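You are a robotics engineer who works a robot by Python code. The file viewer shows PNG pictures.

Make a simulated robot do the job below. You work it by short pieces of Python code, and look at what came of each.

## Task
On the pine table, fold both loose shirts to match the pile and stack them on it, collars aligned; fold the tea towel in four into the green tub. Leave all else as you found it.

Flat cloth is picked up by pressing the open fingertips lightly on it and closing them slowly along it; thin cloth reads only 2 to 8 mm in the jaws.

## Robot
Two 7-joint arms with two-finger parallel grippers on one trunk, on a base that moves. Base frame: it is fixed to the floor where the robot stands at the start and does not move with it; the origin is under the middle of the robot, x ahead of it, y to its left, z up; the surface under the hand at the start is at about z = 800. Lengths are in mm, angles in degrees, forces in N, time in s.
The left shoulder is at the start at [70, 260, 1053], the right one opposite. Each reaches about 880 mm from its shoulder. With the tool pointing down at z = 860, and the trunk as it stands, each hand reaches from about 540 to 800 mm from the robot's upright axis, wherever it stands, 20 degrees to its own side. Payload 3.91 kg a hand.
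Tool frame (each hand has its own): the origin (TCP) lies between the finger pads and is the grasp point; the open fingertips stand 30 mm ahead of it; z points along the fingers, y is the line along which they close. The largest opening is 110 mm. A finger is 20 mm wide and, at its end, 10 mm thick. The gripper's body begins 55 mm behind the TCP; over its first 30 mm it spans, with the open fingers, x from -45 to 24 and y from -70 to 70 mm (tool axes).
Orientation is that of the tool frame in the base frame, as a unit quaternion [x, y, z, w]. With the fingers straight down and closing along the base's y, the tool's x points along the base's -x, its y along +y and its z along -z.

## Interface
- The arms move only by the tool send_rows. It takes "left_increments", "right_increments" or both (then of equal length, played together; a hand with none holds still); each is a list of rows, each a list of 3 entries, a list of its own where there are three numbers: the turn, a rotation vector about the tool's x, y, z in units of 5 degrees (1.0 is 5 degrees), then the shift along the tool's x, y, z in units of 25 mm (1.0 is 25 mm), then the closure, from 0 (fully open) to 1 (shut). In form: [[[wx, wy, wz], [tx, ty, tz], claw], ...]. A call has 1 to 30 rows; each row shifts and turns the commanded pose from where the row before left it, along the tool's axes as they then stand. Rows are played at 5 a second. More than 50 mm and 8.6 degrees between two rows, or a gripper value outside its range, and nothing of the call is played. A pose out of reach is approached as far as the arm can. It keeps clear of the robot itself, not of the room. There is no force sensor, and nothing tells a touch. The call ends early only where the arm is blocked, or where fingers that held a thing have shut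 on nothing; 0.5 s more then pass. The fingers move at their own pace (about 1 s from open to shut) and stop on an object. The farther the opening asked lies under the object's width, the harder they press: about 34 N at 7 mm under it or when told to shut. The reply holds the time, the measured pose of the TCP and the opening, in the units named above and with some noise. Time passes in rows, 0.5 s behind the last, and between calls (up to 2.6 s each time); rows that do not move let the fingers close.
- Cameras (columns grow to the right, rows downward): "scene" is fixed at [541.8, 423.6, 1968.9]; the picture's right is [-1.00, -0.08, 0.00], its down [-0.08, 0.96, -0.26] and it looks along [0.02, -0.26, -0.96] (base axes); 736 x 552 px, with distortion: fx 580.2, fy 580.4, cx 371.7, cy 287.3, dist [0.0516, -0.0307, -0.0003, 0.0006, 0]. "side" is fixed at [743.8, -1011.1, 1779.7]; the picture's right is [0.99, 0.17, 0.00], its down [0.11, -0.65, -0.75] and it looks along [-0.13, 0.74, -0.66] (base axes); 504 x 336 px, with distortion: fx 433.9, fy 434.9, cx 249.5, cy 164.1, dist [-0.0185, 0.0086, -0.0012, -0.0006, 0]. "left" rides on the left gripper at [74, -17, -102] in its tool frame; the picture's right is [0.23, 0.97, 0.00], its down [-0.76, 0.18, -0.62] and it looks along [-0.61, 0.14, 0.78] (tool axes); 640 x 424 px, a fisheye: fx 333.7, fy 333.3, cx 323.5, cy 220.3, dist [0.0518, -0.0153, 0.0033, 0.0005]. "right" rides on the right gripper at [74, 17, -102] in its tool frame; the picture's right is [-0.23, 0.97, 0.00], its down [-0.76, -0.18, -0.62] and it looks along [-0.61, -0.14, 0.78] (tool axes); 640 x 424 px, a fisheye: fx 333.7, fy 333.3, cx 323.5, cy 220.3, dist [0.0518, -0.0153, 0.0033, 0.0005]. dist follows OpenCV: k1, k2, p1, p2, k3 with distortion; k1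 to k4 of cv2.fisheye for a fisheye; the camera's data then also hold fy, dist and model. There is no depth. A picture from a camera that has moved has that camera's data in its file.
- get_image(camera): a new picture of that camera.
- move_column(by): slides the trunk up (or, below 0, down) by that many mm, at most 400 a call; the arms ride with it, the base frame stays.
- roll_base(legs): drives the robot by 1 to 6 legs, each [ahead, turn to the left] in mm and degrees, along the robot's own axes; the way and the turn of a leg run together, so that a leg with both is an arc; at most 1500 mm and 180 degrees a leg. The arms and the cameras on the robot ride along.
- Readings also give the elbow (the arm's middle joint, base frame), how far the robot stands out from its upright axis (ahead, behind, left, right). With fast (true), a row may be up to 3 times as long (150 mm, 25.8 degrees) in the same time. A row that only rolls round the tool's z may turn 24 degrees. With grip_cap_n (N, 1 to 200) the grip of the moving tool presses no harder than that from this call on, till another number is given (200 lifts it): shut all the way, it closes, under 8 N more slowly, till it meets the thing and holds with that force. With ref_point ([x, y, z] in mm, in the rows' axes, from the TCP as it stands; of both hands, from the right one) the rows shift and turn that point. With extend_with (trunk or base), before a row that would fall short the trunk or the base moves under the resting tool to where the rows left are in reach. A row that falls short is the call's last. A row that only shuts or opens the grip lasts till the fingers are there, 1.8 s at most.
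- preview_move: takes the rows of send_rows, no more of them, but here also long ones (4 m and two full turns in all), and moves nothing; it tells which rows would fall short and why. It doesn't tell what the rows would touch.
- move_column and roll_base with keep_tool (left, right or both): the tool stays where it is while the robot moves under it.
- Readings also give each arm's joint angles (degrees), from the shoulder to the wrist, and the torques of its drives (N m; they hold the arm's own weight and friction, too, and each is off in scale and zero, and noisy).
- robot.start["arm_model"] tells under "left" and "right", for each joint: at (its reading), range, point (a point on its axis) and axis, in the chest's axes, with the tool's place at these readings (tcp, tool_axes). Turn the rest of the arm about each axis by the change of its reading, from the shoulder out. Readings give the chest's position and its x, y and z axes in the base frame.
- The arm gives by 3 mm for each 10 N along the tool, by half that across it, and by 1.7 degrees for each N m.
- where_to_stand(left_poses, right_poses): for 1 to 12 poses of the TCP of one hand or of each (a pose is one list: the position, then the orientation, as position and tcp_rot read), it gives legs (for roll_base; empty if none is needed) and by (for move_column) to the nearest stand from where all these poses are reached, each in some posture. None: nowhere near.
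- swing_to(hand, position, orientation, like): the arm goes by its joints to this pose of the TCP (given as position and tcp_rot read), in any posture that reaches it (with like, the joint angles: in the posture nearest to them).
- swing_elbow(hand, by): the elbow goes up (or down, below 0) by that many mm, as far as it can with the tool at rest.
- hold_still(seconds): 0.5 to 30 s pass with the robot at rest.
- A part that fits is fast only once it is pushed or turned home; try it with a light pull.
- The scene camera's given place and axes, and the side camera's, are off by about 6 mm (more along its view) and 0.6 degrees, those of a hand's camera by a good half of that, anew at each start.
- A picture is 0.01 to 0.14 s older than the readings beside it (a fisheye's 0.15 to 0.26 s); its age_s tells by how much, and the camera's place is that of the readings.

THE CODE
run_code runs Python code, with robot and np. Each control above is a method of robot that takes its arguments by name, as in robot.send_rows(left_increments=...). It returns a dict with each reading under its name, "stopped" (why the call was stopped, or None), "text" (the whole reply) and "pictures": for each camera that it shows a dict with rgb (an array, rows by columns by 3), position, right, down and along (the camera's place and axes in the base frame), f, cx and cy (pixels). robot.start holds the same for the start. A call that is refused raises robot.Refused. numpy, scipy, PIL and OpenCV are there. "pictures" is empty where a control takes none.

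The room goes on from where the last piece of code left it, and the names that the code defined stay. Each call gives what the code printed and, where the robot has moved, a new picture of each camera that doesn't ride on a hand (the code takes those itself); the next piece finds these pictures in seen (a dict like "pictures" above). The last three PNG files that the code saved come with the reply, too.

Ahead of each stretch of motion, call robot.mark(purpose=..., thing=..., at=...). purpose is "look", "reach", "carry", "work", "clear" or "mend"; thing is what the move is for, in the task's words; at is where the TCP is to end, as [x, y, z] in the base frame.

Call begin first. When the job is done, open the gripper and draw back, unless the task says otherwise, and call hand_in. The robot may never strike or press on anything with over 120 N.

Request:
begin()

```text
The code runs in /workdir/runs/start0.
clock: 0.0
left_position: [553.7, 260.2, 958.9]
left_tcp_rot: [0.0, 1.0, 0.0, 0.0]
left_gripper_width: 110.0
left_joint angles: [128.9, 26.1, -125.6, 93.8, -71.5, 33.1, 152.2]
left_joint torques: [17.4, -2.84, 6.15, -6.6, 0.06, 0.12, 0.18]
left_elbow: [355.0, 404.0, 1259.0]
right_position: [456.8, -15.4, 958.0]
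right_tcp_rot: [0.0, 1.0, 0.0, 0.0]
right_gripper_width: 110.0
right_joint angles: [142.0, -4.7, -130.9, 104.9, -33.5, 40.0, -159.2]
right_joint torques: [17.3, 3.91, 2.51, -3.61, -0.02, 0.24, 0.07]
right_elbow: [317.0, -206.0, 1336.0]
trunk travel left (down, up): [-563.0, 377.0]
robot x, y, heading: [-3.0, -1.0, 0.1]
stands out: [610.0, 280.0, 490.0, 320.0]
chest position: [0.2, 0.1, 1052.6]
chest axes: [[1.0, 0.0, -0.0002], [0.0, 1.0, -0.0001], [0.0002, 0.0001, 1.0]]
at 0 s; pictures: scene, side
```

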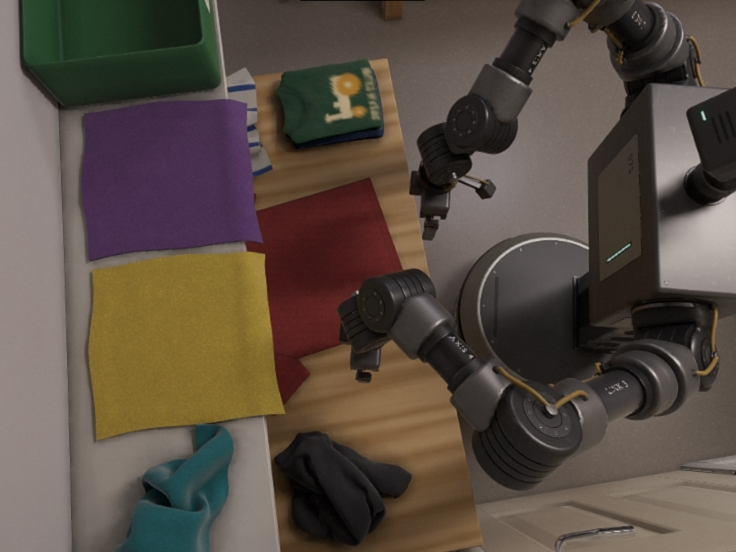

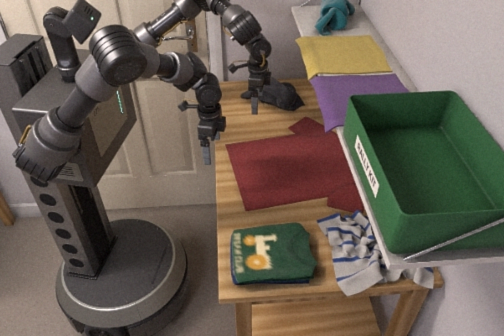

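```python
from PIL import Image
import json
print(robot.start.keys())
for k,v in robot.start.items():
    if k not in('pictures',): print(k, v)
P=robot.start['pictures']
for k,v in P.items():
    print(k,{a:(b if a!='rgb' else b.shape) for a,b in v.items()})
def save(p,name,scale=2,box=None):
    im=Image.fromarray(p['rgb'] if isinstance(p,dict) else p)
    if box: im=im.crop(box)
    im=im.resize((int(im.width*scale),int(im.height*scale)),Image.LANCZOS)
    im.save(name)
save(P['scene'],'scene.png',2)
save(P['side'],'side.png',3)
```

```text
dict_keys(['stopped', 'text', 'clock', 'left_position', 'left_tcp_rot', 'left_gripper_width', 'left_joint angles', 'left_joint torques', 'left_elbow', 'right_position', 'right_tcp_rot', 'right_gripper_width', 'right_joint angles', 'right_joint torques', 'right_elbow', 'trunk travel left (down, up)', 'robot x, y, heading', 'stands out', 'chest position', 'chest axes', 'pictures', 'arm_model'])
stopped None
text clock: 0.0
left_position: [553.7, 260.2, 958.9]
left_tcp_rot: [0.0, 1.0, 0.0, 0.0]
left_gripper_width: 110.0
left_joint angles: [128.9, 26.1, -125.6, 93.8, -71.5, 33.1, 152.2]
left_joint torques: [17.4, -2.84, 6.15, -6.6, 0.06, 0.12, 0.18]
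left_elbow: [355.0, 404.0, 1259.0]
right_position: [456.8, -15.4, 958.0]
right_tcp_rot: [0.0, 1.0, 0.0, 0.0]
right_gripper_width: 110.0
right_joint angles: [142.0, -4.7, -130.9, 104.9, -33.5, 40.0, -159.2]
right_joint torques: [17.3, 3.91, 2.51, -3.61, -0.02, 0.24, 0.07]
right_elbow: [317.0, -206.0, 1336.0]
trunk travel left (down, up): [-563.0, 377.0]
robot x, y, heading: [-3.0, -1.0, 0.1]
stands out: [610.0, 280.0, 490.0, 320.0]
chest position: [0.2, 0.1, 1052.6]
chest axes: [[1.0, 0.0, -0.0002], [0.0, 1.0, -0.0001], [0.0002, 0.0001, 1.0]]
clock 0.0
left_position [553.7, 260.2, 958.9]
left_tcp_rot [0.0, 1.0, 0.0, 0.0]
left_gripper_width 110.0
left_joint angles [128.9, 26.1, -125.6, 93.8, -71.5, 33.1, 152.2]
left_joint torques [17.4, -2.84, 6.15, -6.6, 0.06, 0.12, 0.18]
left_elbow [355.0, 404.0, 1259.0]
right_position [456.8, -15.4, 958.0]
right_tcp_rot [0.0, 1.0, 0.0, 0.0]
right_gripper_width 110.0
right_joint angles [142.0, -4.7, -130.9, 104.9, -33.5, 40.0, -159.2]
right_joint torques [17.3, 3.91, 2.51, -3.61, -0.02, 0.24, 0.07]
right_elbow [317.0, -206.0, 1336.0]
trunk travel left (down, up) [-563.0, 377.0]
robot x, y, heading [-3.0, -1.0, 0.1]
stands out [610.0, 280.0, 490.0, 320.0]
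chest position [0.2, 0.1, 1052.6]
chest axes [[1.0, 0.0, -0.0002], [0.0, 1.0, -0.0001], [0.0002, 0.0001, 1.0]]
arm_model {'left': {'at': [128.85, 26.08, -125.64, 93.78, -71.46, 33.14, 152.18], 'range': [[-66.0, 170.0], [-23.0, 147.0], [-147.0, 147.0], [2.0, 144.0], [-84.0, 84.0], [-115.0, 115.0], [-172.0, 172.0]], 'point': [[69.8, 187.7, 0.1], [69.8, 260.0, 0.1], [149.2, 309.9, 64.1], [354.4, 403.7, 206.3], [515.8, 240.1, 161.5], [553.3, 259.9, 96.6], [553.3, 259.9, 41.6]], 'axis': [[0.0, -1.0, -0.0001], [-0.6275, -0.0001, 0.7786], [-0.6994, -0.4396, -0.5636], [0.3105, 0.5234, -0.7935], [-0.7403, -0.3905, -0.5473], [-0.4666, 0.8845, 0.0001], [-0.0005, -0.0004, 1.0]], 'slides': [False, False, False, False, False, False, False], 'tcp': [553.4, 259.9, -93.4], 'tool_axes': [[-1.0, 0.0001, -0.0005], [0.0001, 1.0, 0.0004], [0.0005, 0.0004, -1.0]]}, 'right': {'at': [141.98, -4.69, -130.93, 104.86, -33.49, 39.99, -159.18], 'range': [[-66.0, 170.0], [-23.0, 147.0], [-147.0, 147.0], [2.0, 144.0], [-84.0, 84.0], [-115.0, 115.0], [-172.0, 172.0]], 'point': [[69.8, -187.9, 0.1], [69.8, -260.3, 0.1], [139.5, -251.0, 89.2], [316.9, -206.0, 283.2], [409.8, -33.5, 155.0], [456.4, -15.8, 95.6], [456.4, -15.7, 40.6]], 'axis': [[0.0, -1.0, -0.0001], [0.7879, 0.0001, -0.6158], [0.6137, 0.0817, 0.7853], [-0.6283, 0.6529, 0.4231], [0.7158, 0.2721, 0.6431], [-0.3558, 0.9345, 0.0007], [0.0004, 0.0009, -1.0]], 'slides': [False, False, False, False, False, False, False], 'tcp': [456.4, -15.6, -94.4], 'tool_axes': [[-1.0, -0.0004, -0.0004], [-0.0004, 1.0, 0.0009], [0.0004, 0.0009, -1.0]]}}
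scene {'position': array([ 541.8,  423.6, 1968.9]), 'right': array([-0.9964, -0.0846,  0.    ]), 'down': array([-0.0815,  0.9608, -0.2649]), 'along': array([ 0.0224, -0.264 , -0.9643]), 'f': 580.2, 'cx': 371.7, 'cy': 287.3, 'fy': 580.4, 'dist': array([ 0.0516, -0.0307, -0.0003,  0.0006,  0.    ]), 'model': 'radial', 'age_s': 0.027, 'rgb': (552, 736, 3)}
right {'position': array([ 382.2,    1.4, 1058.9]), 'right': array([2.257e-01, 9.741e-01, 2.000e-04]), 'down': array([ 0.7619, -0.1767,  0.6232]), 'along': array([ 0.6072, -0.1406, -0.782 ]), 'f': 333.7, 'cx': 323.5, 'cy': 220.3, 'fy': 333.3, 'dist': array([ 0.0518, -0.0153,  0.0033,  0.0005]), 'model': 'fisheye', 'age_s': 0.213, 'rgb': (424, 640, 3)}
left {'position': array([ 478.9,  242.7, 1060.5]), 'right': array([-2.283e-01,  9.736e-01, -5.000e-04]), 'down': array([0.7614, 0.1789, 0.6231]), 'along': array([ 0.6067,  0.1419, -0.7821]), 'f': 333.7, 'cx': 323.5, 'cy': 220.3, 'fy': 333.3, 'dist': array([ 0.0518, -0.0153,  0.0033,  0.0005]), 'model': 'fisheye', 'age_s': 0.196, 'rgb': (424, 640, 3)}
side {'position': array([  743.8, -1011.1,  1779.7]), 'right': array([0.9855, 0.1696, 0.    ]), 'down': array([ 0.1125, -0.6536, -0.7484]), 'along': array([-0.1269,  0.7376, -0.6632]), 'f': 433.9, 'cx': 249.5, 'cy': 164.1, 'fy': 434.9, 'dist': array([-0.0185,  0.0086, -0.0012, -0.0006,  0.    ]), 'model': 'radial', 'age_s': 0.045, 'rgb': (336, 504, 3)}
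at 0 s; pictures: scene.png, side.png
```

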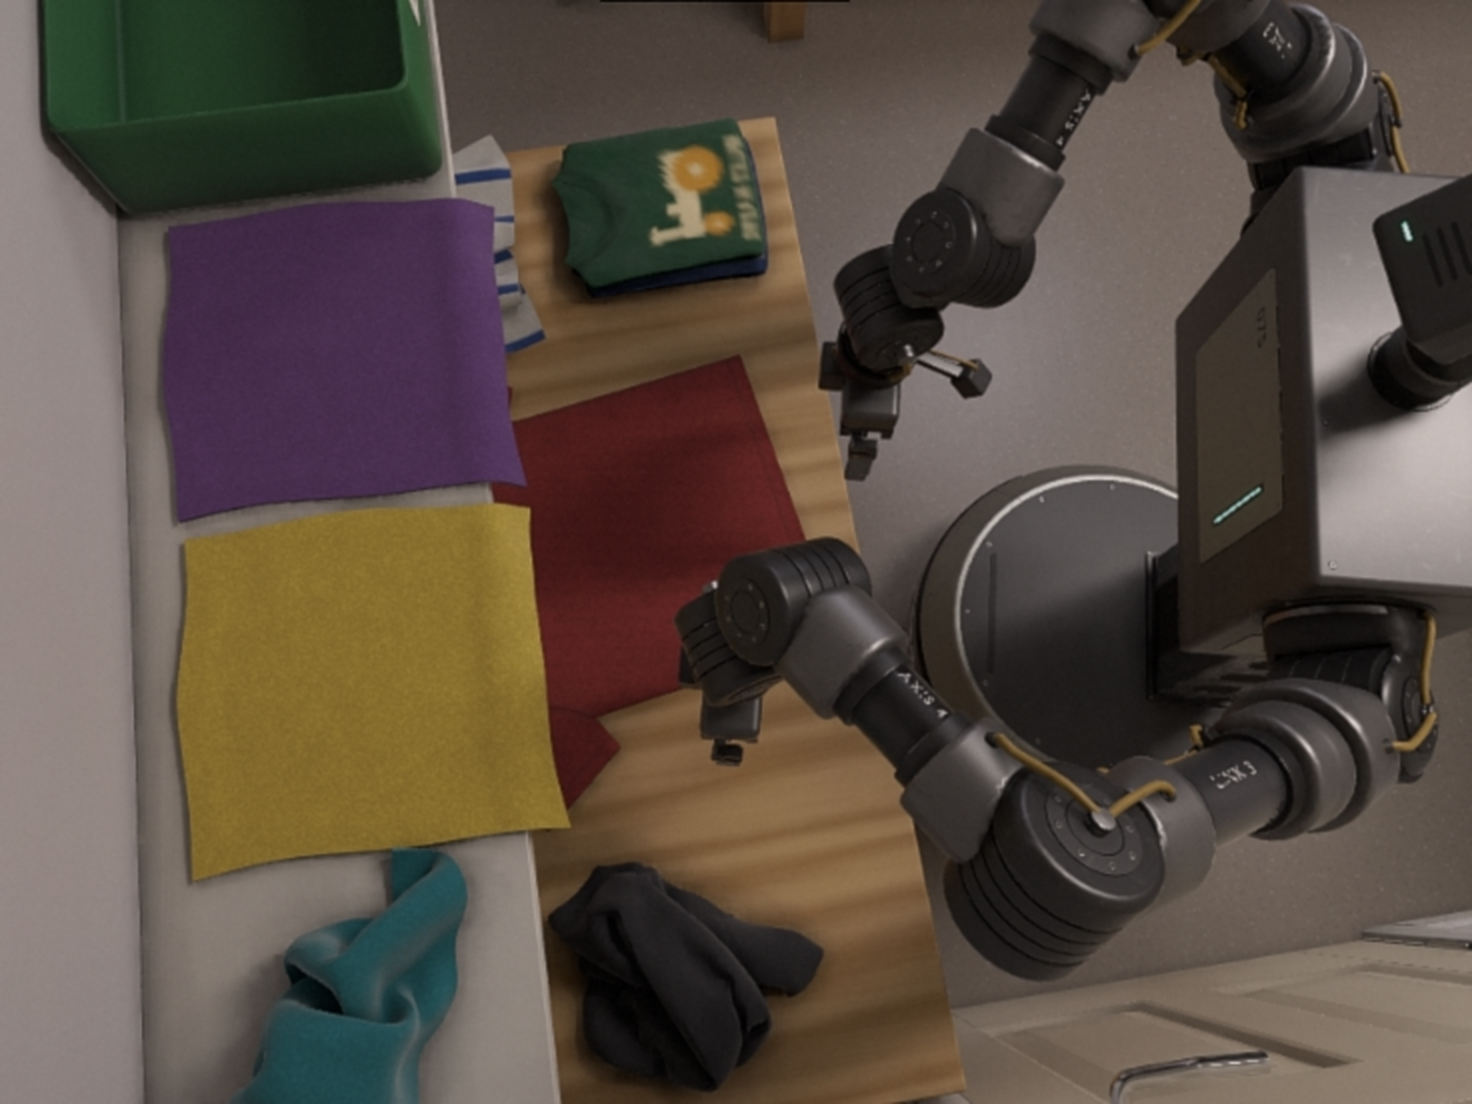

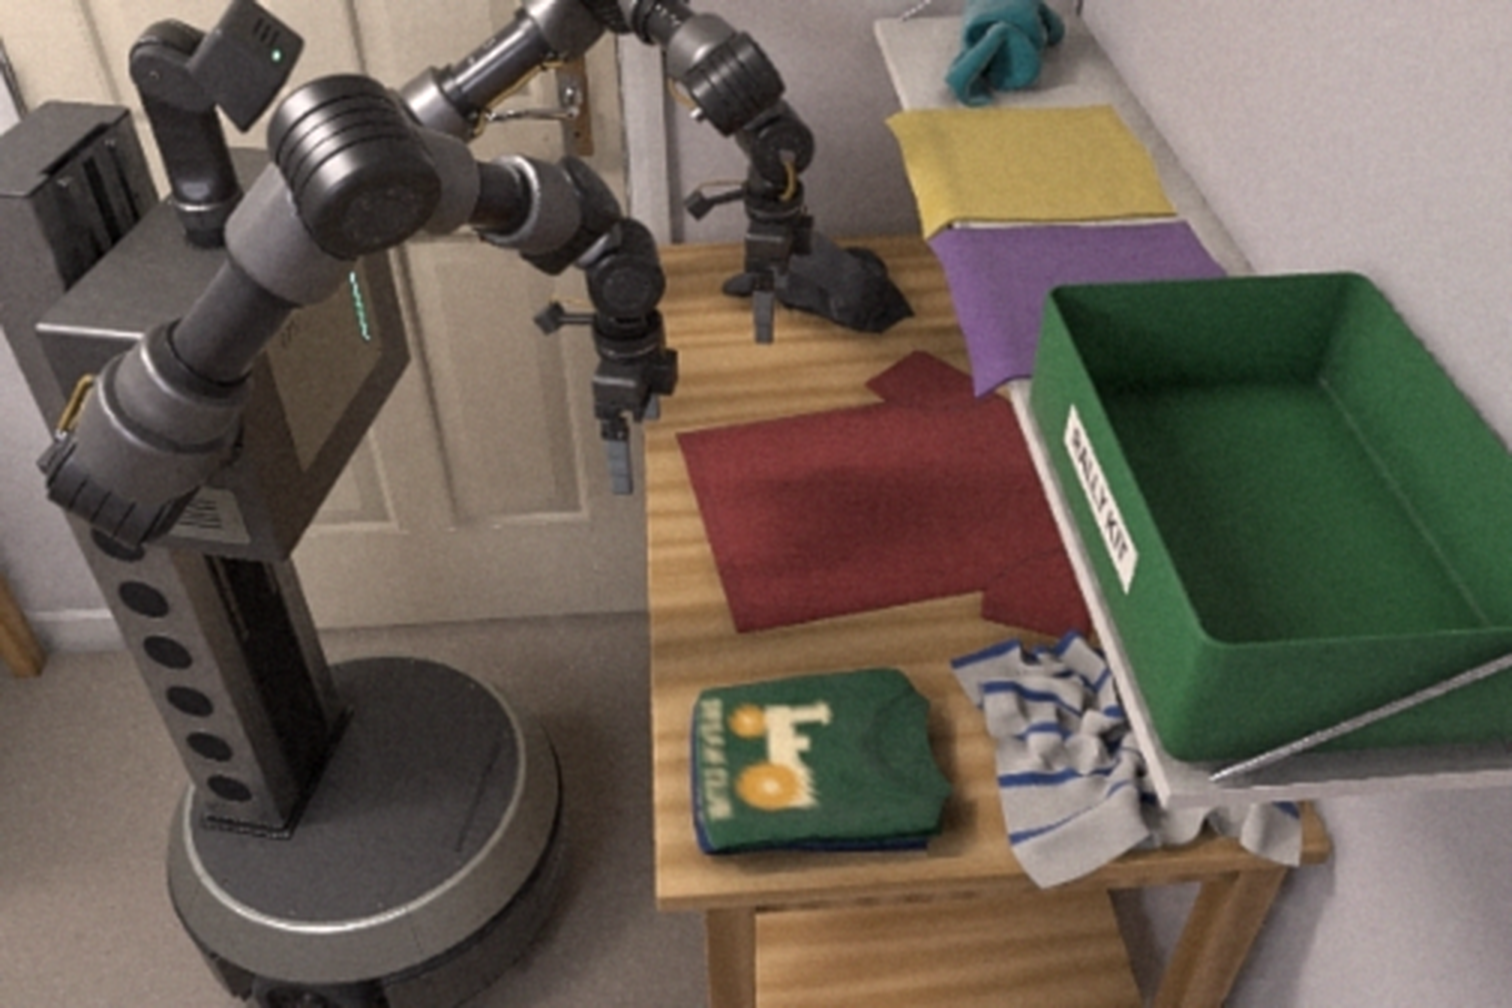

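```python
L=robot.get_image(camera='left'); R=robot.get_image(camera='right')
print(L.keys())
print({a:(b if a!='rgb' else b.shape) for a,b in L['pictures']['left'].items()})
save(L['pictures']['left'],'l.png',2);save(R['pictures']['right'],'r.png',2)
```

```text
dict_keys(['stopped', 'text', 'taken', 'pictures'])
{'position': array([ 478.9,  242.7, 1060.5]), 'right': array([-2.283e-01,  9.736e-01, -5.000e-04]), 'down': array([0.7614, 0.1789, 0.6231]), 'along': array([ 0.6067,  0.1419, -0.7821]), 'f': 333.7, 'cx': 323.5, 'cy': 220.3, 'fy': 333.3, 'dist': array([ 0.0518, -0.0153,  0.0033,  0.0005]), 'model': 'fisheye', 'age_s': 0.196, 'rgb': (424, 640, 3)}
at 0 s; pictures: l.png, r.png
```

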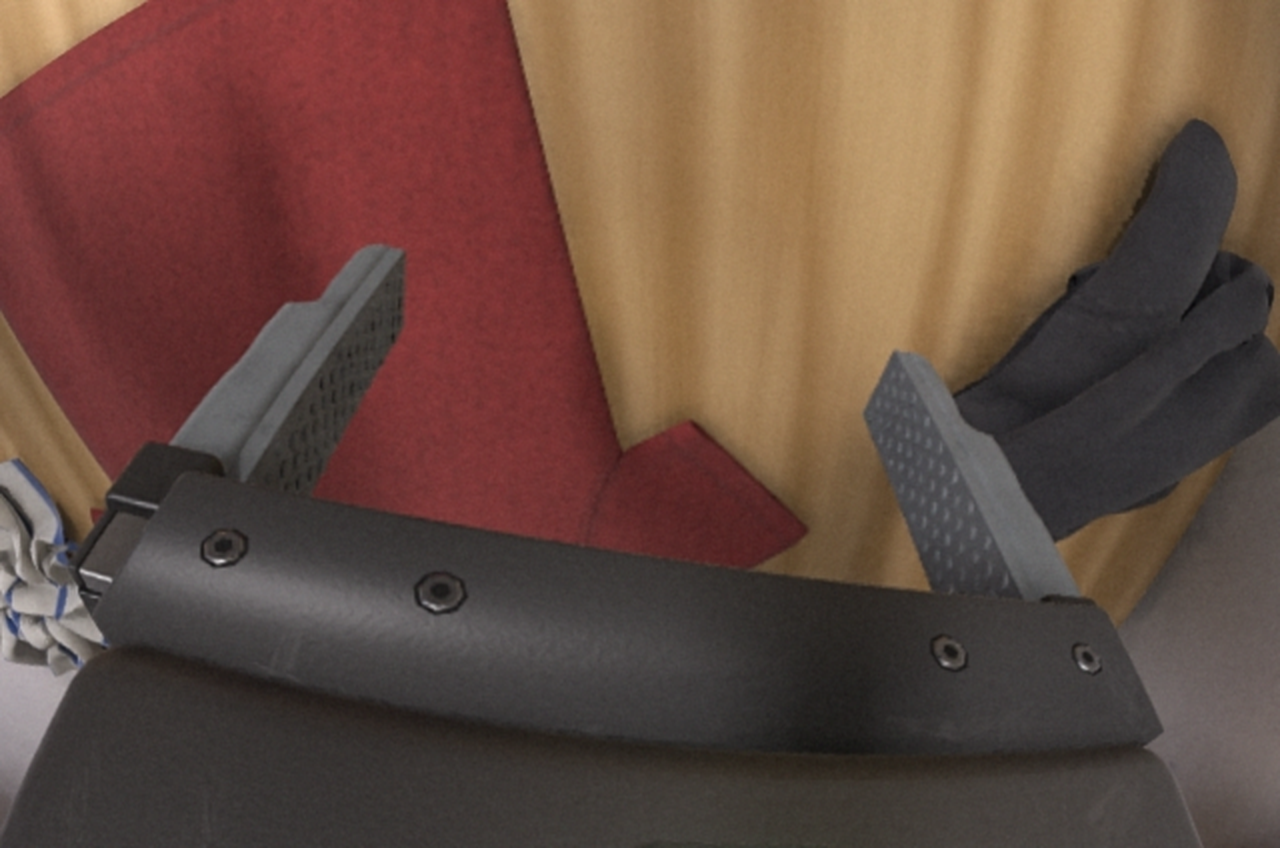

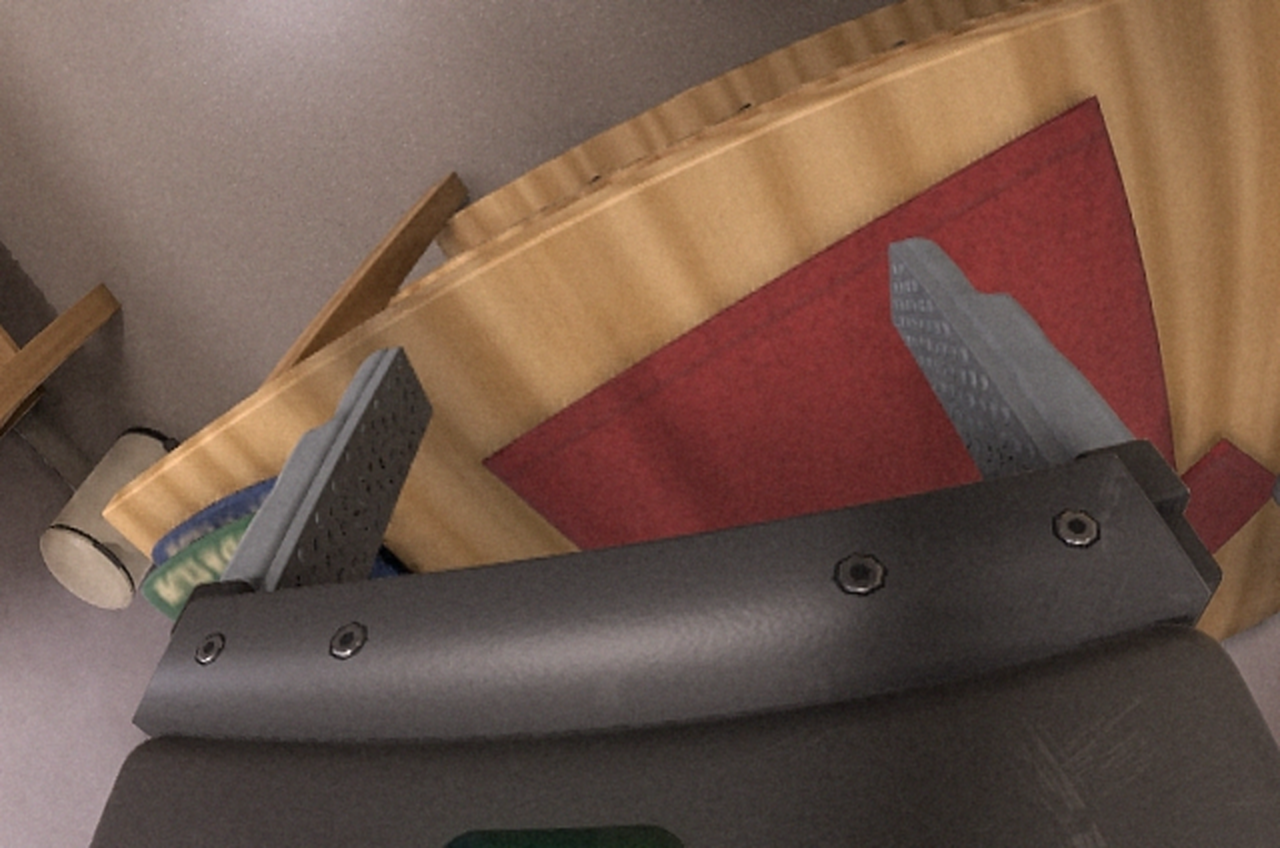

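```python
import cv2
from scipy.spatial.transform import Rotation as Rot
np.set_printoptions(precision=1,suppress=True)
def KD(p):
    return np.array([[p['f'],0,p['cx']],[0,p['fy'],p['cy']],[0,0,1.]]),np.array(p['dist'],float)
def Rm(p): return np.array([p['right'],p['down'],p['along']],float)
def proj(p,X):
    X=np.atleast_2d(np.array(X,float)); C=(X-p['position'])@Rm(p).T
    K,D=KD(p)
    if p['model']=='fisheye':
        r=np.hypot(C[:,0],C[:,1]); th=np.arctan2(r,C[:,2])
        td=th*(1+D[0]*th**2+D[1]*th**4+D[2]*th**6+D[3]*th**8)
        s=td/np.maximum(r,1e-9)
        return np.c_[K[0,0]*C[:,0]*s+K[0,2],K[1,1]*C[:,1]*s+K[1,2]]
    x=C[:,0]/C[:,2];y=C[:,1]/C[:,2];r2=x*x+y*y
    r2c=np.minimum(r2,1.2)
    k=1+D[0]*r2c+D[1]*r2c**2+D[4]*r2c**3
    xd=x*k+2*D[2]*x*y+D[3]*(r2+2*x*x); yd=y*k+D[2]*(r2+2*y*y)+2*D[3]*x*y
    return np.c_[K[0,0]*xd+K[0,2],K[1,1]*yd+K[1,2]]
def ray(p,uv):
    K,D=KD(p); uv=np.array(uv,float).reshape(-1,1,2)
    if p['model']=='fisheye':
        xd=(uv[:,0,0]-K[0,2])/K[0,0]; yd=(uv[:,0,1]-K[1,2])/K[1,1]; td=np.hypot(xd,yd); th=td.copy()
        for i in range(20):
            th=td/(1+D[0]*th**2+D[1]*th**4+D[2]*th**6+D[3]*th**8)
        s=np.sin(th)/np.maximum(td,1e-9)
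        d=np.c_[xd*s,yd*s,np.cos(th)]
    else:
        n=cv2.undistortPoints(uv,K,D).reshape(-1,2); d=np.c_[n,np.ones(len(n))]
    d=d@np.linalg.inv(Rm(p)).T
    return d/np.linalg.norm(d,axis=1,keepdims=True)
def onz(p,uv,z=800):
    d=ray(p,uv); t=(z-p['position'][2])/d[:,2]
    return p['position']+d*t[:,None]
def tri(*obs):
    A=np.zeros((3,3));b=np.zeros(3);ds=[]
    for p,uv in obs:
        d=ray(p,uv)[0]; M=np.eye(3)-np.outer(d,d); A+=M;b+=M@p['position'];ds.append((M,p['position']))
    X=np.linalg.solve(A,b)
    return X,[round(float(np.linalg.norm(M@(X-c))),1) for M,c in ds]
from PIL import ImageDraw
def ortho(p,z=800,xr=(350,1100),yr=(-500,750),s=1.0,grid=50,name=None,gain=1.0,gam=1.0,pts=None):
    # picture: up = +x, left = +y
    xs=np.arange(xr[1],xr[0],-1/s); ys=np.arange(yr[1],yr[0],-1/s)
    YY,XX=np.meshgrid(ys,xs)
    uv=proj(p,np.c_[XX.ravel(),YY.ravel(),np.full(XX.size,z)]).astype(np.float32)
    im=cv2.remap(p['rgb'],uv[:,0].reshape(XX.shape),uv[:,1].reshape(XX.shape),cv2.INTER_CUBIC)
    im=(np.clip((im/255.*gain),0,1)**gam*255).astype(np.uint8)
    I=Image.fromarray(im); d=ImageDraw.Draw(I,'RGBA')
    if grid:
        for x in range(int(np.ceil(xr[0]/grid))*grid,int(xr[1])+1,grid):
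            v=(xr[1]-x)*s; d.line([(0,v),(I.width,v)],fill=(255,255,255,70 if x%100==0 else 30)); d.text((2,v),str(x),fill=(0,255,255,255))
        for y in range(int(np.ceil(yr[0]/grid))*grid,int(yr[1])+1,grid):
            u=(yr[1]-y)*s; d.line([(u,0),(u,I.height)],fill=(255,255,255,70 if y%100==0 else 30)); d.text((u+2,2),str(y),fill=(0,255,255,255))
    if pts is not None:
        for q in pts:
            u=(yr[1]-q[1])*s; v=(xr[1]-q[0])*s; d.ellipse([u-3,v-3,u+3,v+3],outline=(0,255,0,255))
    if name: I.save(name)
    return I
S0=P['scene'];D0=P['side'];L0=L['pictures']['left'];R0=R['pictures']['right']
def f2(u,v,s): return ((u+.5)/s-.5,(v+.5)/s-.5)
print('table corner near right',tri((S0,f2(776,117,2)),(D0,f2(658,897,3)),(R0,f2(103,510,2))))
print('red hem right',tri((S0,f2(739,354,2)),(D0,f2(738,632,3)),(R0,f2(483,461,2))))
print('red hem left',tri((D0,f2(677,435,3)),(R0,f2(1097,96,2))))
print('red sleeve left',tri((S0,f2(620,746,2)),(D0,f2(865,385,3)),(R0,f2(1224,437,2)),(L0,f2(692,420,2))))
print('yellow corner',tri((S0,f2(570,827,2)),(D0,f2(886,119,3))))
print('yellow corner back',tri((S0,f2(192,881,2)),(D0,f2(1113,106,3))))
print('purple corner',tri((S0,f2(494,207,2)),(D0,f2(977,396,3))))
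print('purple corner back',tri((S0,f2(180,521,2)),(D0,f2(1187,223,3))))
print('tub top near',tri((S0,f2(408,86,2)),(D0,f2(1052,288,3))))
print('tub top far',tri((S0,f2(52,130,2)),(D0,f2(1360,274,3))))
ortho(S0,name='o1.png',s=1.1); ortho(D0,name='o2.png',s=1.1)
```

```text
table corner near right (array([ 569.8, -442.8,  797.6]), [11.0, 5.1, 9.2])
red hem right (array([ 585.7, -137.9,  801.6]), [12.3, 5.5, 9.5])
red hem left (array([449.5, 186.1, 785.6]), [1.4, 1.4])
red sleeve left (array([665.6, 302.2, 803.3]), [15.7, 2.0, 8.9, 6.7])
yellow corner (array([ 665.6,  386.8, 1116. ]), [4.5, 4.5])
yellow corner back (array([ 919.7,  444.5, 1126.9]), [4.5, 4.5])
purple corner (array([ 790.3, -110.5, 1111. ]), [5.8, 5.8])
purple corner back (array([ 982.7,  187.6, 1127.9]), [5.2, 5.2])
tub top near (array([ 832.3, -127.3, 1233.3]), [3.7, 3.7])
tub top far (array([1074.5,  -63.5, 1235.1]), [6.8, 6.8])
at 0 s; pictures: o1.png, o2.png
```

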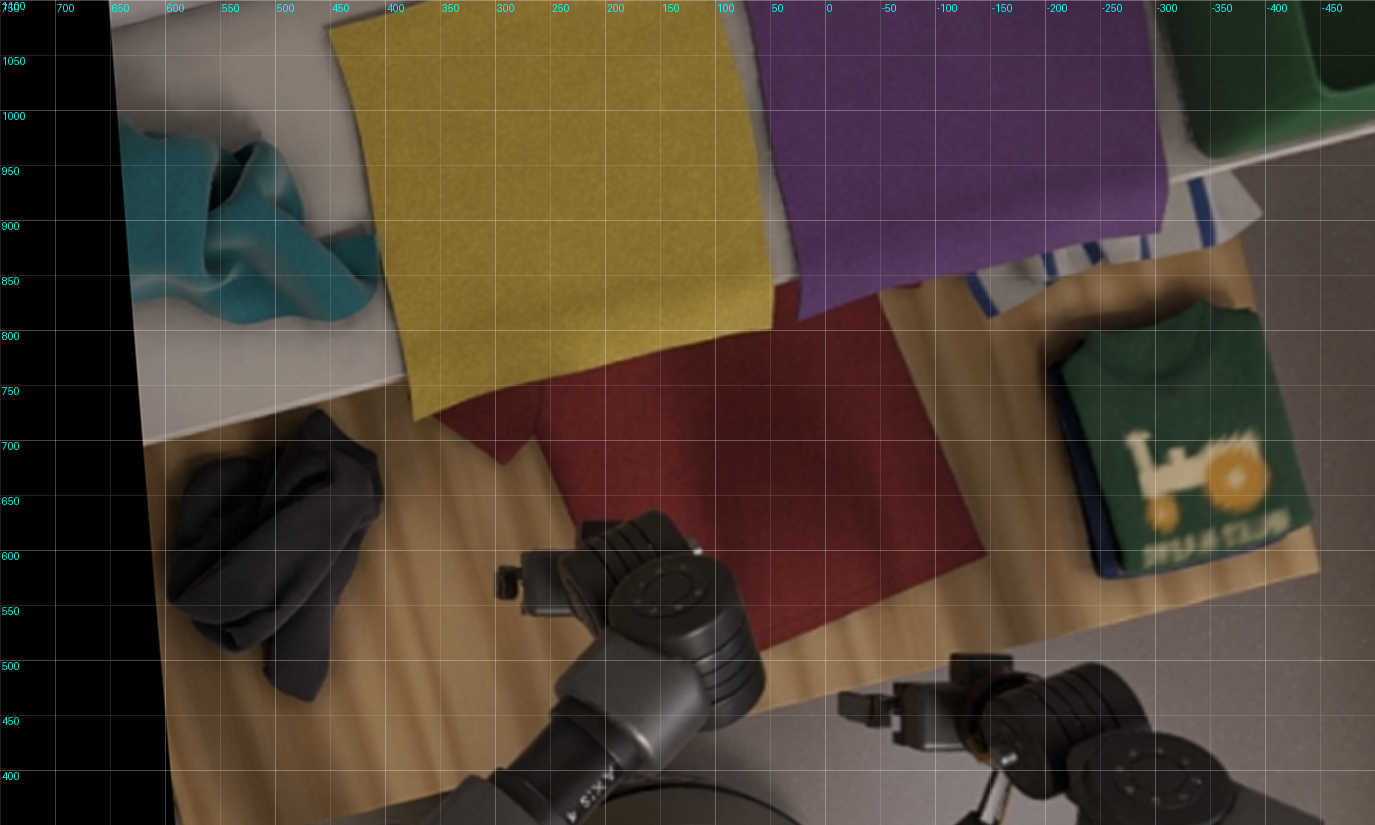

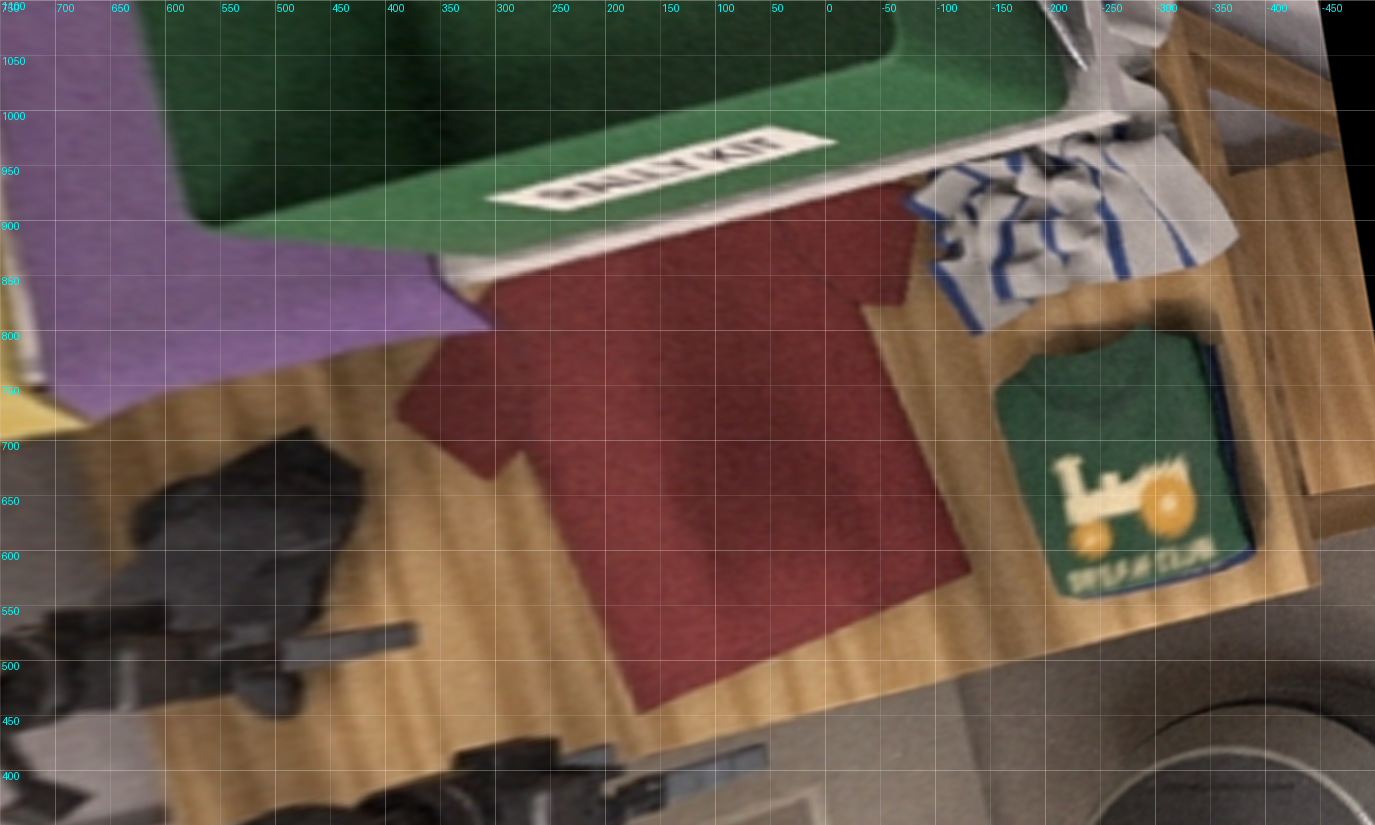

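```python
import time
def plane_of(p,a,b):
    d=ray(p,[a,b]); n=np.cross(d[0],d[1]); n/=np.linalg.norm(n); return n,n@p['position']
def line3(pa,pb,ys):
    out=[]
    for y in ys:
        A=np.array([pa[0],pb[0],[0,1,0]]); out.append(np.linalg.solve(A,[pa[1],pb[1],y]))
    return np.array(out)
# shelf front edge
print('shelf edge scene', onz(S0,[f2(561,1100,2),f2(534,840,2),f2(493,495,2),f2(455,190,2),f2(436,5,2)],1125))
print('shelf edge side', onz(D0,[f2(875,22,3),f2(1012,392,3),f2(1166,795,3)],1125))
print('shelf back scene', onz(S0,[f2(146,1100,2),f2(118,215,2)],1125))
print('table edge scene', onz(S0,[f2(776,117,2),f2(857,540,2),f2(920,860,2),f2(966,1090,2)],800))
print('table edge side', onz(D0,[f2(658,897,3),f2(645,430,3),f2(1329,845,3),f2(920,237,3),f2(670,243,3)],800))
print('table edge R', onz(R0,[f2(103,510,2),f2(600,218,2),f2(900,72,2),f2(1090,8,2)],800))
print('hem R',onz(R0,[f2(483,461,2),f2(1097,96,2),f2(1224,437,2)],800))
print('L',onz(L0,[f2(692,420,2),f2(808,530,2),f2(621,452,2),f2(507,2,2)],800))
print('pile wheel',tri((S0,f2(699,168,2)),(D0,f2(770,787,3))),tri((S0,f2(717,222,2)),(D0,f2(748,720,3))))
print('tub', onz(D0,[f2(1052,288,3),f2(1360,274,3),f2(1205,645,3)],1235))
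print(robot.preview_move(left_increments=[[[0,0,0],[-4,0,4],0]]))
save(S0,'a.png',5,(230,40,400,190)); save(D0,'b.png',6,(215,190,450,310))
```

```text
shelf edge scene [[ 652.1  563.6 1125. ]
 [ 692.9  398.7 1125. ]
 [ 758.6  145.4 1125. ]
 [ 826.2 -114.6 1125. ]
 [ 868.1 -290.9 1125. ]]
shelf edge side [[ 623.1  640.7 1125. ]
 [ 812.3 -121.1 1125. ]
 [ 912.6 -510.3 1125. ]]
shelf back scene [[ 925.1  584.7 1125. ]
 [1093.4  -66.2 1125. ]]
table edge scene [[ 578.6 -449.3  800. ]
 [ 453.6   55.4  800. ]
 [ 373.6  376.1  800. ]
 [ 323.2  577.2  800. ]]
table edge side [[ 567.2 -439.1  800. ]
 [ 413.3  169.8  800. ]
 [1133.9 -291.7  800. ]
 [ 706.2  674.9  800. ]
 [ 350.4  596.3  800. ]]
table edge R [[ 557.5 -426.2  800. ]
 [ 467.   -37.8  800. ]
 [ 430.5   88.5  800. ]
 [ 409.6  174.3  800. ]]
hem R [[ 576.8 -131.   800. ]
 [ 446.9  177.7  800. ]
 [ 662.6  312.2  800. ]]
L [[663.2 308.1 800. ]
 [723.4 394.2 800. ]
 [690.9 278.5 800. ]
 [495.3 194.4 800. ]]
pile wheel (array([ 652. , -344.6,  845.4]), [4.8, 4.8]) (array([ 623.6, -278.2,  848.6]), [7.2, 7.2])
tub [[ 828.4 -132.2 1235. ]
 [1066.8  -70.4 1235. ]
 [ 912.3 -488.1 1235. ]]
{'stopped': None, 'text': 'every row is in reach', 'every row is in reach': '', 'pictures': {}}
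at 0 s; pictures: scene, side, a.png, b.png
```

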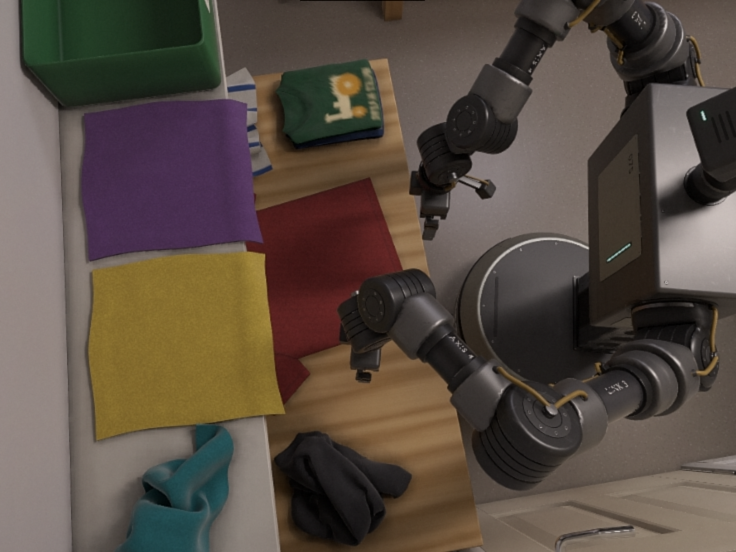

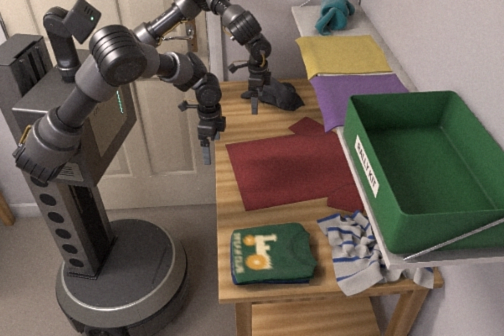

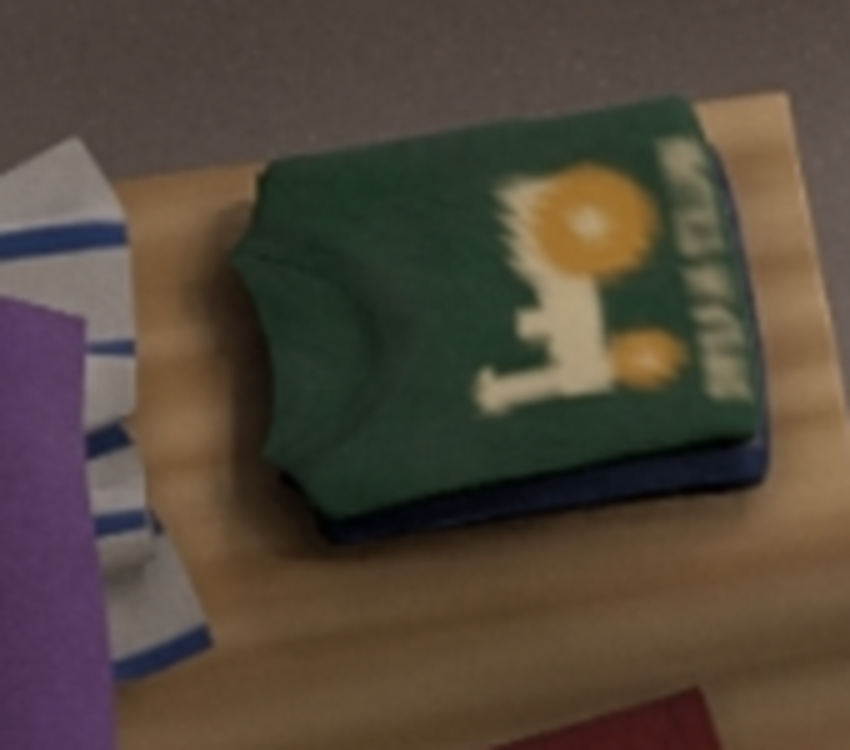

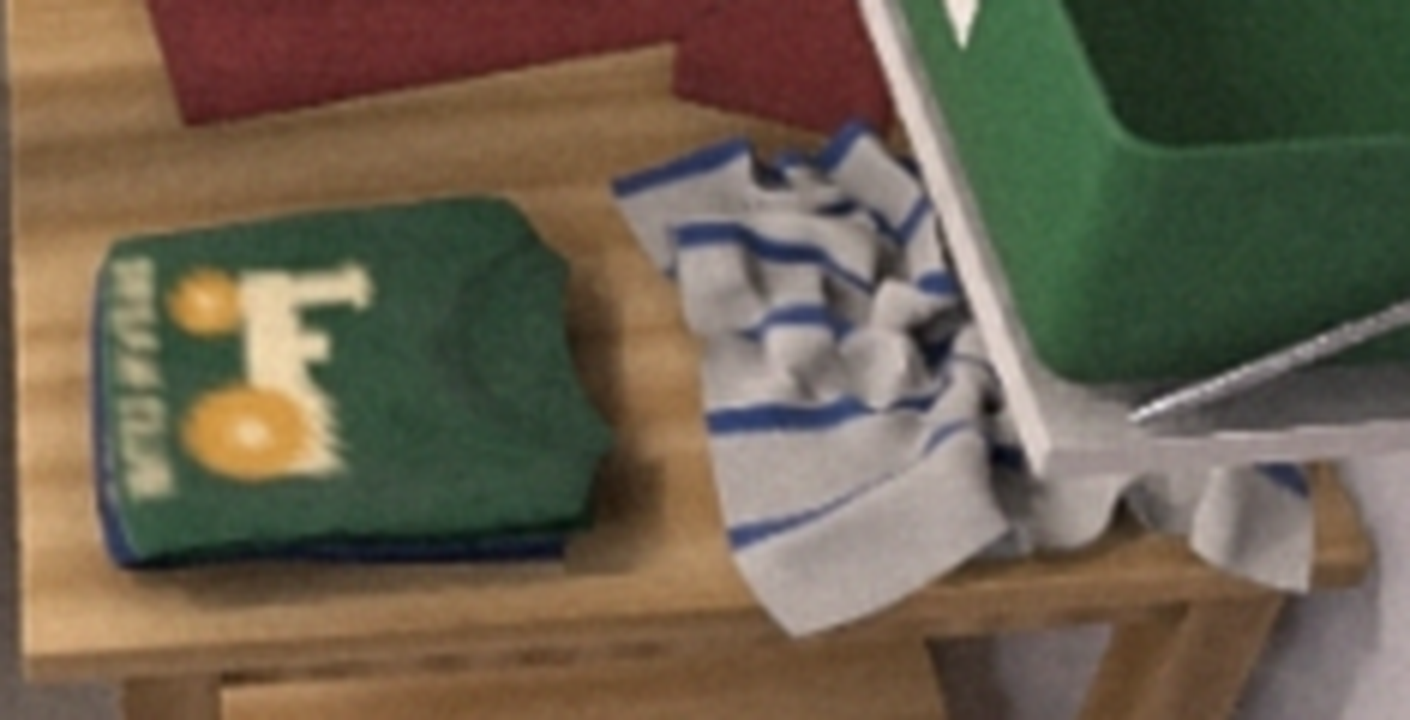

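```python
TH=np.radians(14.0)
RT=np.array([[np.cos(TH),-np.sin(TH),0],[np.sin(TH),np.cos(TH),0],[0,0,1]])  # table->base
def B(p): return np.array(p,float)@RT.T
def T(p): return np.array(p,float)@RT
def torth(p,z=800,ur=(380,1060),vr=(-620,560),s=1.1,grid=50,name=None,gain=1.0,gam=1.0,pts=None,lines=None):
    us=np.arange(ur[1],ur[0],-1/s); vs=np.arange(vr[1],vr[0],-1/s)
    VV,UU=np.meshgrid(vs,us)
    X=B(np.c_[UU.ravel(),VV.ravel(),np.full(UU.size,z)])
    uv=proj(p,X).astype(np.float32)
    im=cv2.remap(p['rgb'],uv[:,0].reshape(UU.shape),uv[:,1].reshape(UU.shape),cv2.INTER_CUBIC)
    im=(np.clip((im/255.*gain),0,1)**gam*255).astype(np.uint8)
    I=Image.fromarray(im); d=ImageDraw.Draw(I,'RGBA')
    if grid:
        for x in range(int(np.ceil(ur[0]/grid))*grid,int(ur[1])+1,grid):
            v=(ur[1]-x)*s; d.line([(0,v),(I.width,v)],fill=(255,255,255,60 if x%100==0 else 25)); d.text((2,v),str(x),fill=(0,255,255,255))
        for y in range(int(np.ceil(vr[0]/grid))*grid,int(vr[1])+1,grid):
            u=(vr[1]-y)*s; d.line([(u,0),(u,I.height)],fill=(255,255,255,60 if y%100==0 else 25)); d.text((u+2,2),str(y),fill=(0,255,255,255))
    if pts is not None:
        for q in pts:
            u=(vr[1]-q[1])*s; v=(ur[1]-q[0])*s; d.ellipse([u-3,v-3,u+3,v+3],outline=(0,255,0,255))
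    if lines is not None:
        for ln in lines:
            d.line([((vr[1]-q[1])*s,(ur[1]-q[0])*s) for q in ln],fill=(0,255,0,200))
    if name: I.save(name)
    return I
def hcat(ims,name):
    W=sum(i.width for i in ims);H=max(i.height for i in ims);o=Image.new('RGB',(W,H));x=0
    for i in ims: o.paste(i,(x,0));x+=i.width
    o.save(name)
def vcat(ims,name):
    W=max(i.width for i in ims);H=sum(i.height for i in ims);o=Image.new('RGB',(W,H));x=0
    for i in ims: o.paste(i,(0,x));x+=i.height
    o.save(name)
AM=robot.start['arm_model']
def fk(h,q,chest):
    m=AM[h]; Rr=np.eye(3); t=np.zeros(3); pts=[];axs=[]
    for i in range(7):
        a=np.array(m['axis'][i]); a=a/np.linalg.norm(a); p=np.array(m['point'][i])
        pts.append(Rr@p+t); axs.append(Rr@a)
        Ri=Rot.from_rotvec(a*np.radians(q[i]-m['at'][i])).as_matrix()
        t=t+Rr@(p-Ri@p); Rr=Rr@Ri
    tcp=Rr@np.array(m['tcp'])+t; Rt=Rr@np.array(m['tool_axes']).T
    cp,cR=chest
    return np.array(pts)@cR.T+cp,np.array(axs)@cR.T,cR@tcp+cp,cR@Rt
def chest_of(st): return np.array(st['chest position']),np.array(st['chest axes']).T
def mkchest(x,y,hd,z): return np.array([x,y,z],float),Rot.from_euler('z',hd,degrees=True).as_matrix()
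def ik(h,q0,pos,Rg,chest,it=60):
    q=np.array(q0,float); rg=np.array(AM[h]['range'])
    for k in range(it):
        pts,axs,tcp,Rt=fk(h,q,chest)
        e=np.r_[(pos-tcp)/200,Rot.from_matrix(Rg@Rt.T).as_rotvec()]
        if np.linalg.norm(e)<1e-3: break
        J=np.array([np.r_[np.cross(axs[i],tcp-pts[i])/200,axs[i]] for i in range(7)]).T
        w=np.ones(7)
        for _ in range(3):
            Jw=J*w; dq=w*(Jw.T@np.linalg.solve(Jw@Jw.T+1e-3*np.eye(6),e))
            dq=np.degrees(dq); dq*=min(1,15/np.abs(dq).max())
            bad=((q+dq<rg[:,0]+2)&(dq<0))|((q+dq>rg[:,1]-2)&(dq>0))
            if not (bad&(w>0)).any(): break
            w[bad]=0
        q=np.clip(q+dq,rg[:,0]+2,rg[:,1]-2)
    return q,np.linalg.norm(e)
# orientation in the table frame: yaw about vertical, tilt forward (fingers point away), cam on far/top side when flip
def ori(yaw=0,tilt=0,side=0,roll=180):
    R0=np.array([[-1,0,0],[0,1,0],[0,0,-1.]])
    return RT@Rot.from_euler('z',yaw,degrees=True).as_matrix()@Rot.from_euler('x',side,degrees=True).as_matrix()@Rot.from_euler('y',-tilt,degrees=True).as_matrix()@R0@Rot.from_euler('z',roll,degrees=True).as_matrix()
def spheres(h,q,chest):
    pts,axs,tcp,Rt=fk(h,q,chest); S=[]
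    for t in np.linspace(0,1,6): S.append((*(pts[1]*(1-t)+pts[3]*t),60))
    S.append((*pts[3],80))
    for t in np.linspace(0,1,6): S.append((*(pts[3]*(1-t)+pts[4]*t),48))
    for s in(-18,18): S.append((*(pts[4]+axs[4]*s),48)); S.append((*(pts[5]+axs[5]*s),48))
    S.append((*pts[6],45)); S.append((*(tcp-Rt[:,2]*105),42))
    for y in(-50,0,50): S.append((*(tcp+Rt@[-12,y,-72]),34))
    S.append((*(tcp+Rt@[80,-17 if h=='left' else 17,-108]),22))
    S.append((*(tcp-Rt[:,2]*30),14)); S.append((*tcp,12))
    return np.array(S)
BOX={'shelf':([758,-720,1098],[1040,480,1128]),'cloths':([728,-310,1095],[800,225,1130]),'tub':([762,-700,1125],[1030,-322,1237]),'wall':([1032,-2000,0],[1200,2000,2500]),'table':([440,-562,720],[1030,500,800])}
def clear(h,q,chest,skip=()):
    S=spheres(h,q,chest); C=T(S[:,:3]); out={}
    for k,(lo,hi) in BOX.items():
        d=np.linalg.norm(np.maximum(np.maximum(np.array(lo)-C,C-np.array(hi)),0),axis=1)-S[:,3]
        if k=='table': d=d[:-2]
        out[k]=round(float(d.min()))
    return out
def armarm(ql,qr,chest):
    a=spheres('left',ql,chest);b=spheres('right',qr,chest)
    return round(float((np.linalg.norm(a[:,None,:3]-b[None,:,:3],axis=2)-a[:,None,3]-b[None,:,3]).min()))
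ST=robot.start
ch=chest_of(ST)
for h in('left','right'):
    print(h,fk(h,ST[h+'_joint angles'],ch)[2],clear(h,ST[h+'_joint angles'],ch))
def overlay(p,S,name,sc=2):
    I=Image.fromarray(p['rgb']).resize((p['rgb'].shape[1]*sc,p['rgb'].shape[0]*sc),Image.LANCZOS); d=ImageDraw.Draw(I)
    uv=(proj(p,S[:,:3])+.5)*sc; dep=(S[:,:3]-p['position'])@p['along']
    for (u,v),r in zip(uv,S[:,3]*p['f']/dep*sc): d.ellipse([u-r,v-r,u+r,v+r],outline=(0,255,0))
    I.save(name)
SS=np.r_[spheres('left',ST['left_joint angles'],ch),spheres('right',ST['right_joint angles'],ch)]
overlay(S0,SS,'a.png');overlay(D0,SS,'b.png',3)
hcat([torth(S0,845,(420,780),(-600,-280),2.2),torth(D0,845,(420,780),(-600,-280),2.2)],'c.png')
```

```text
left [553.6 260.1 959.6] {'shelf': 107, 'cloths': 77, 'tub': 398, 'wall': 374, 'table': 198}
right [456.2 -15.5 958.1] {'shelf': 269, 'cloths': 239, 'tub': 319, 'wall': 535, 'table': 196}
at 0 s; pictures: a.png, b.png, c.png
```

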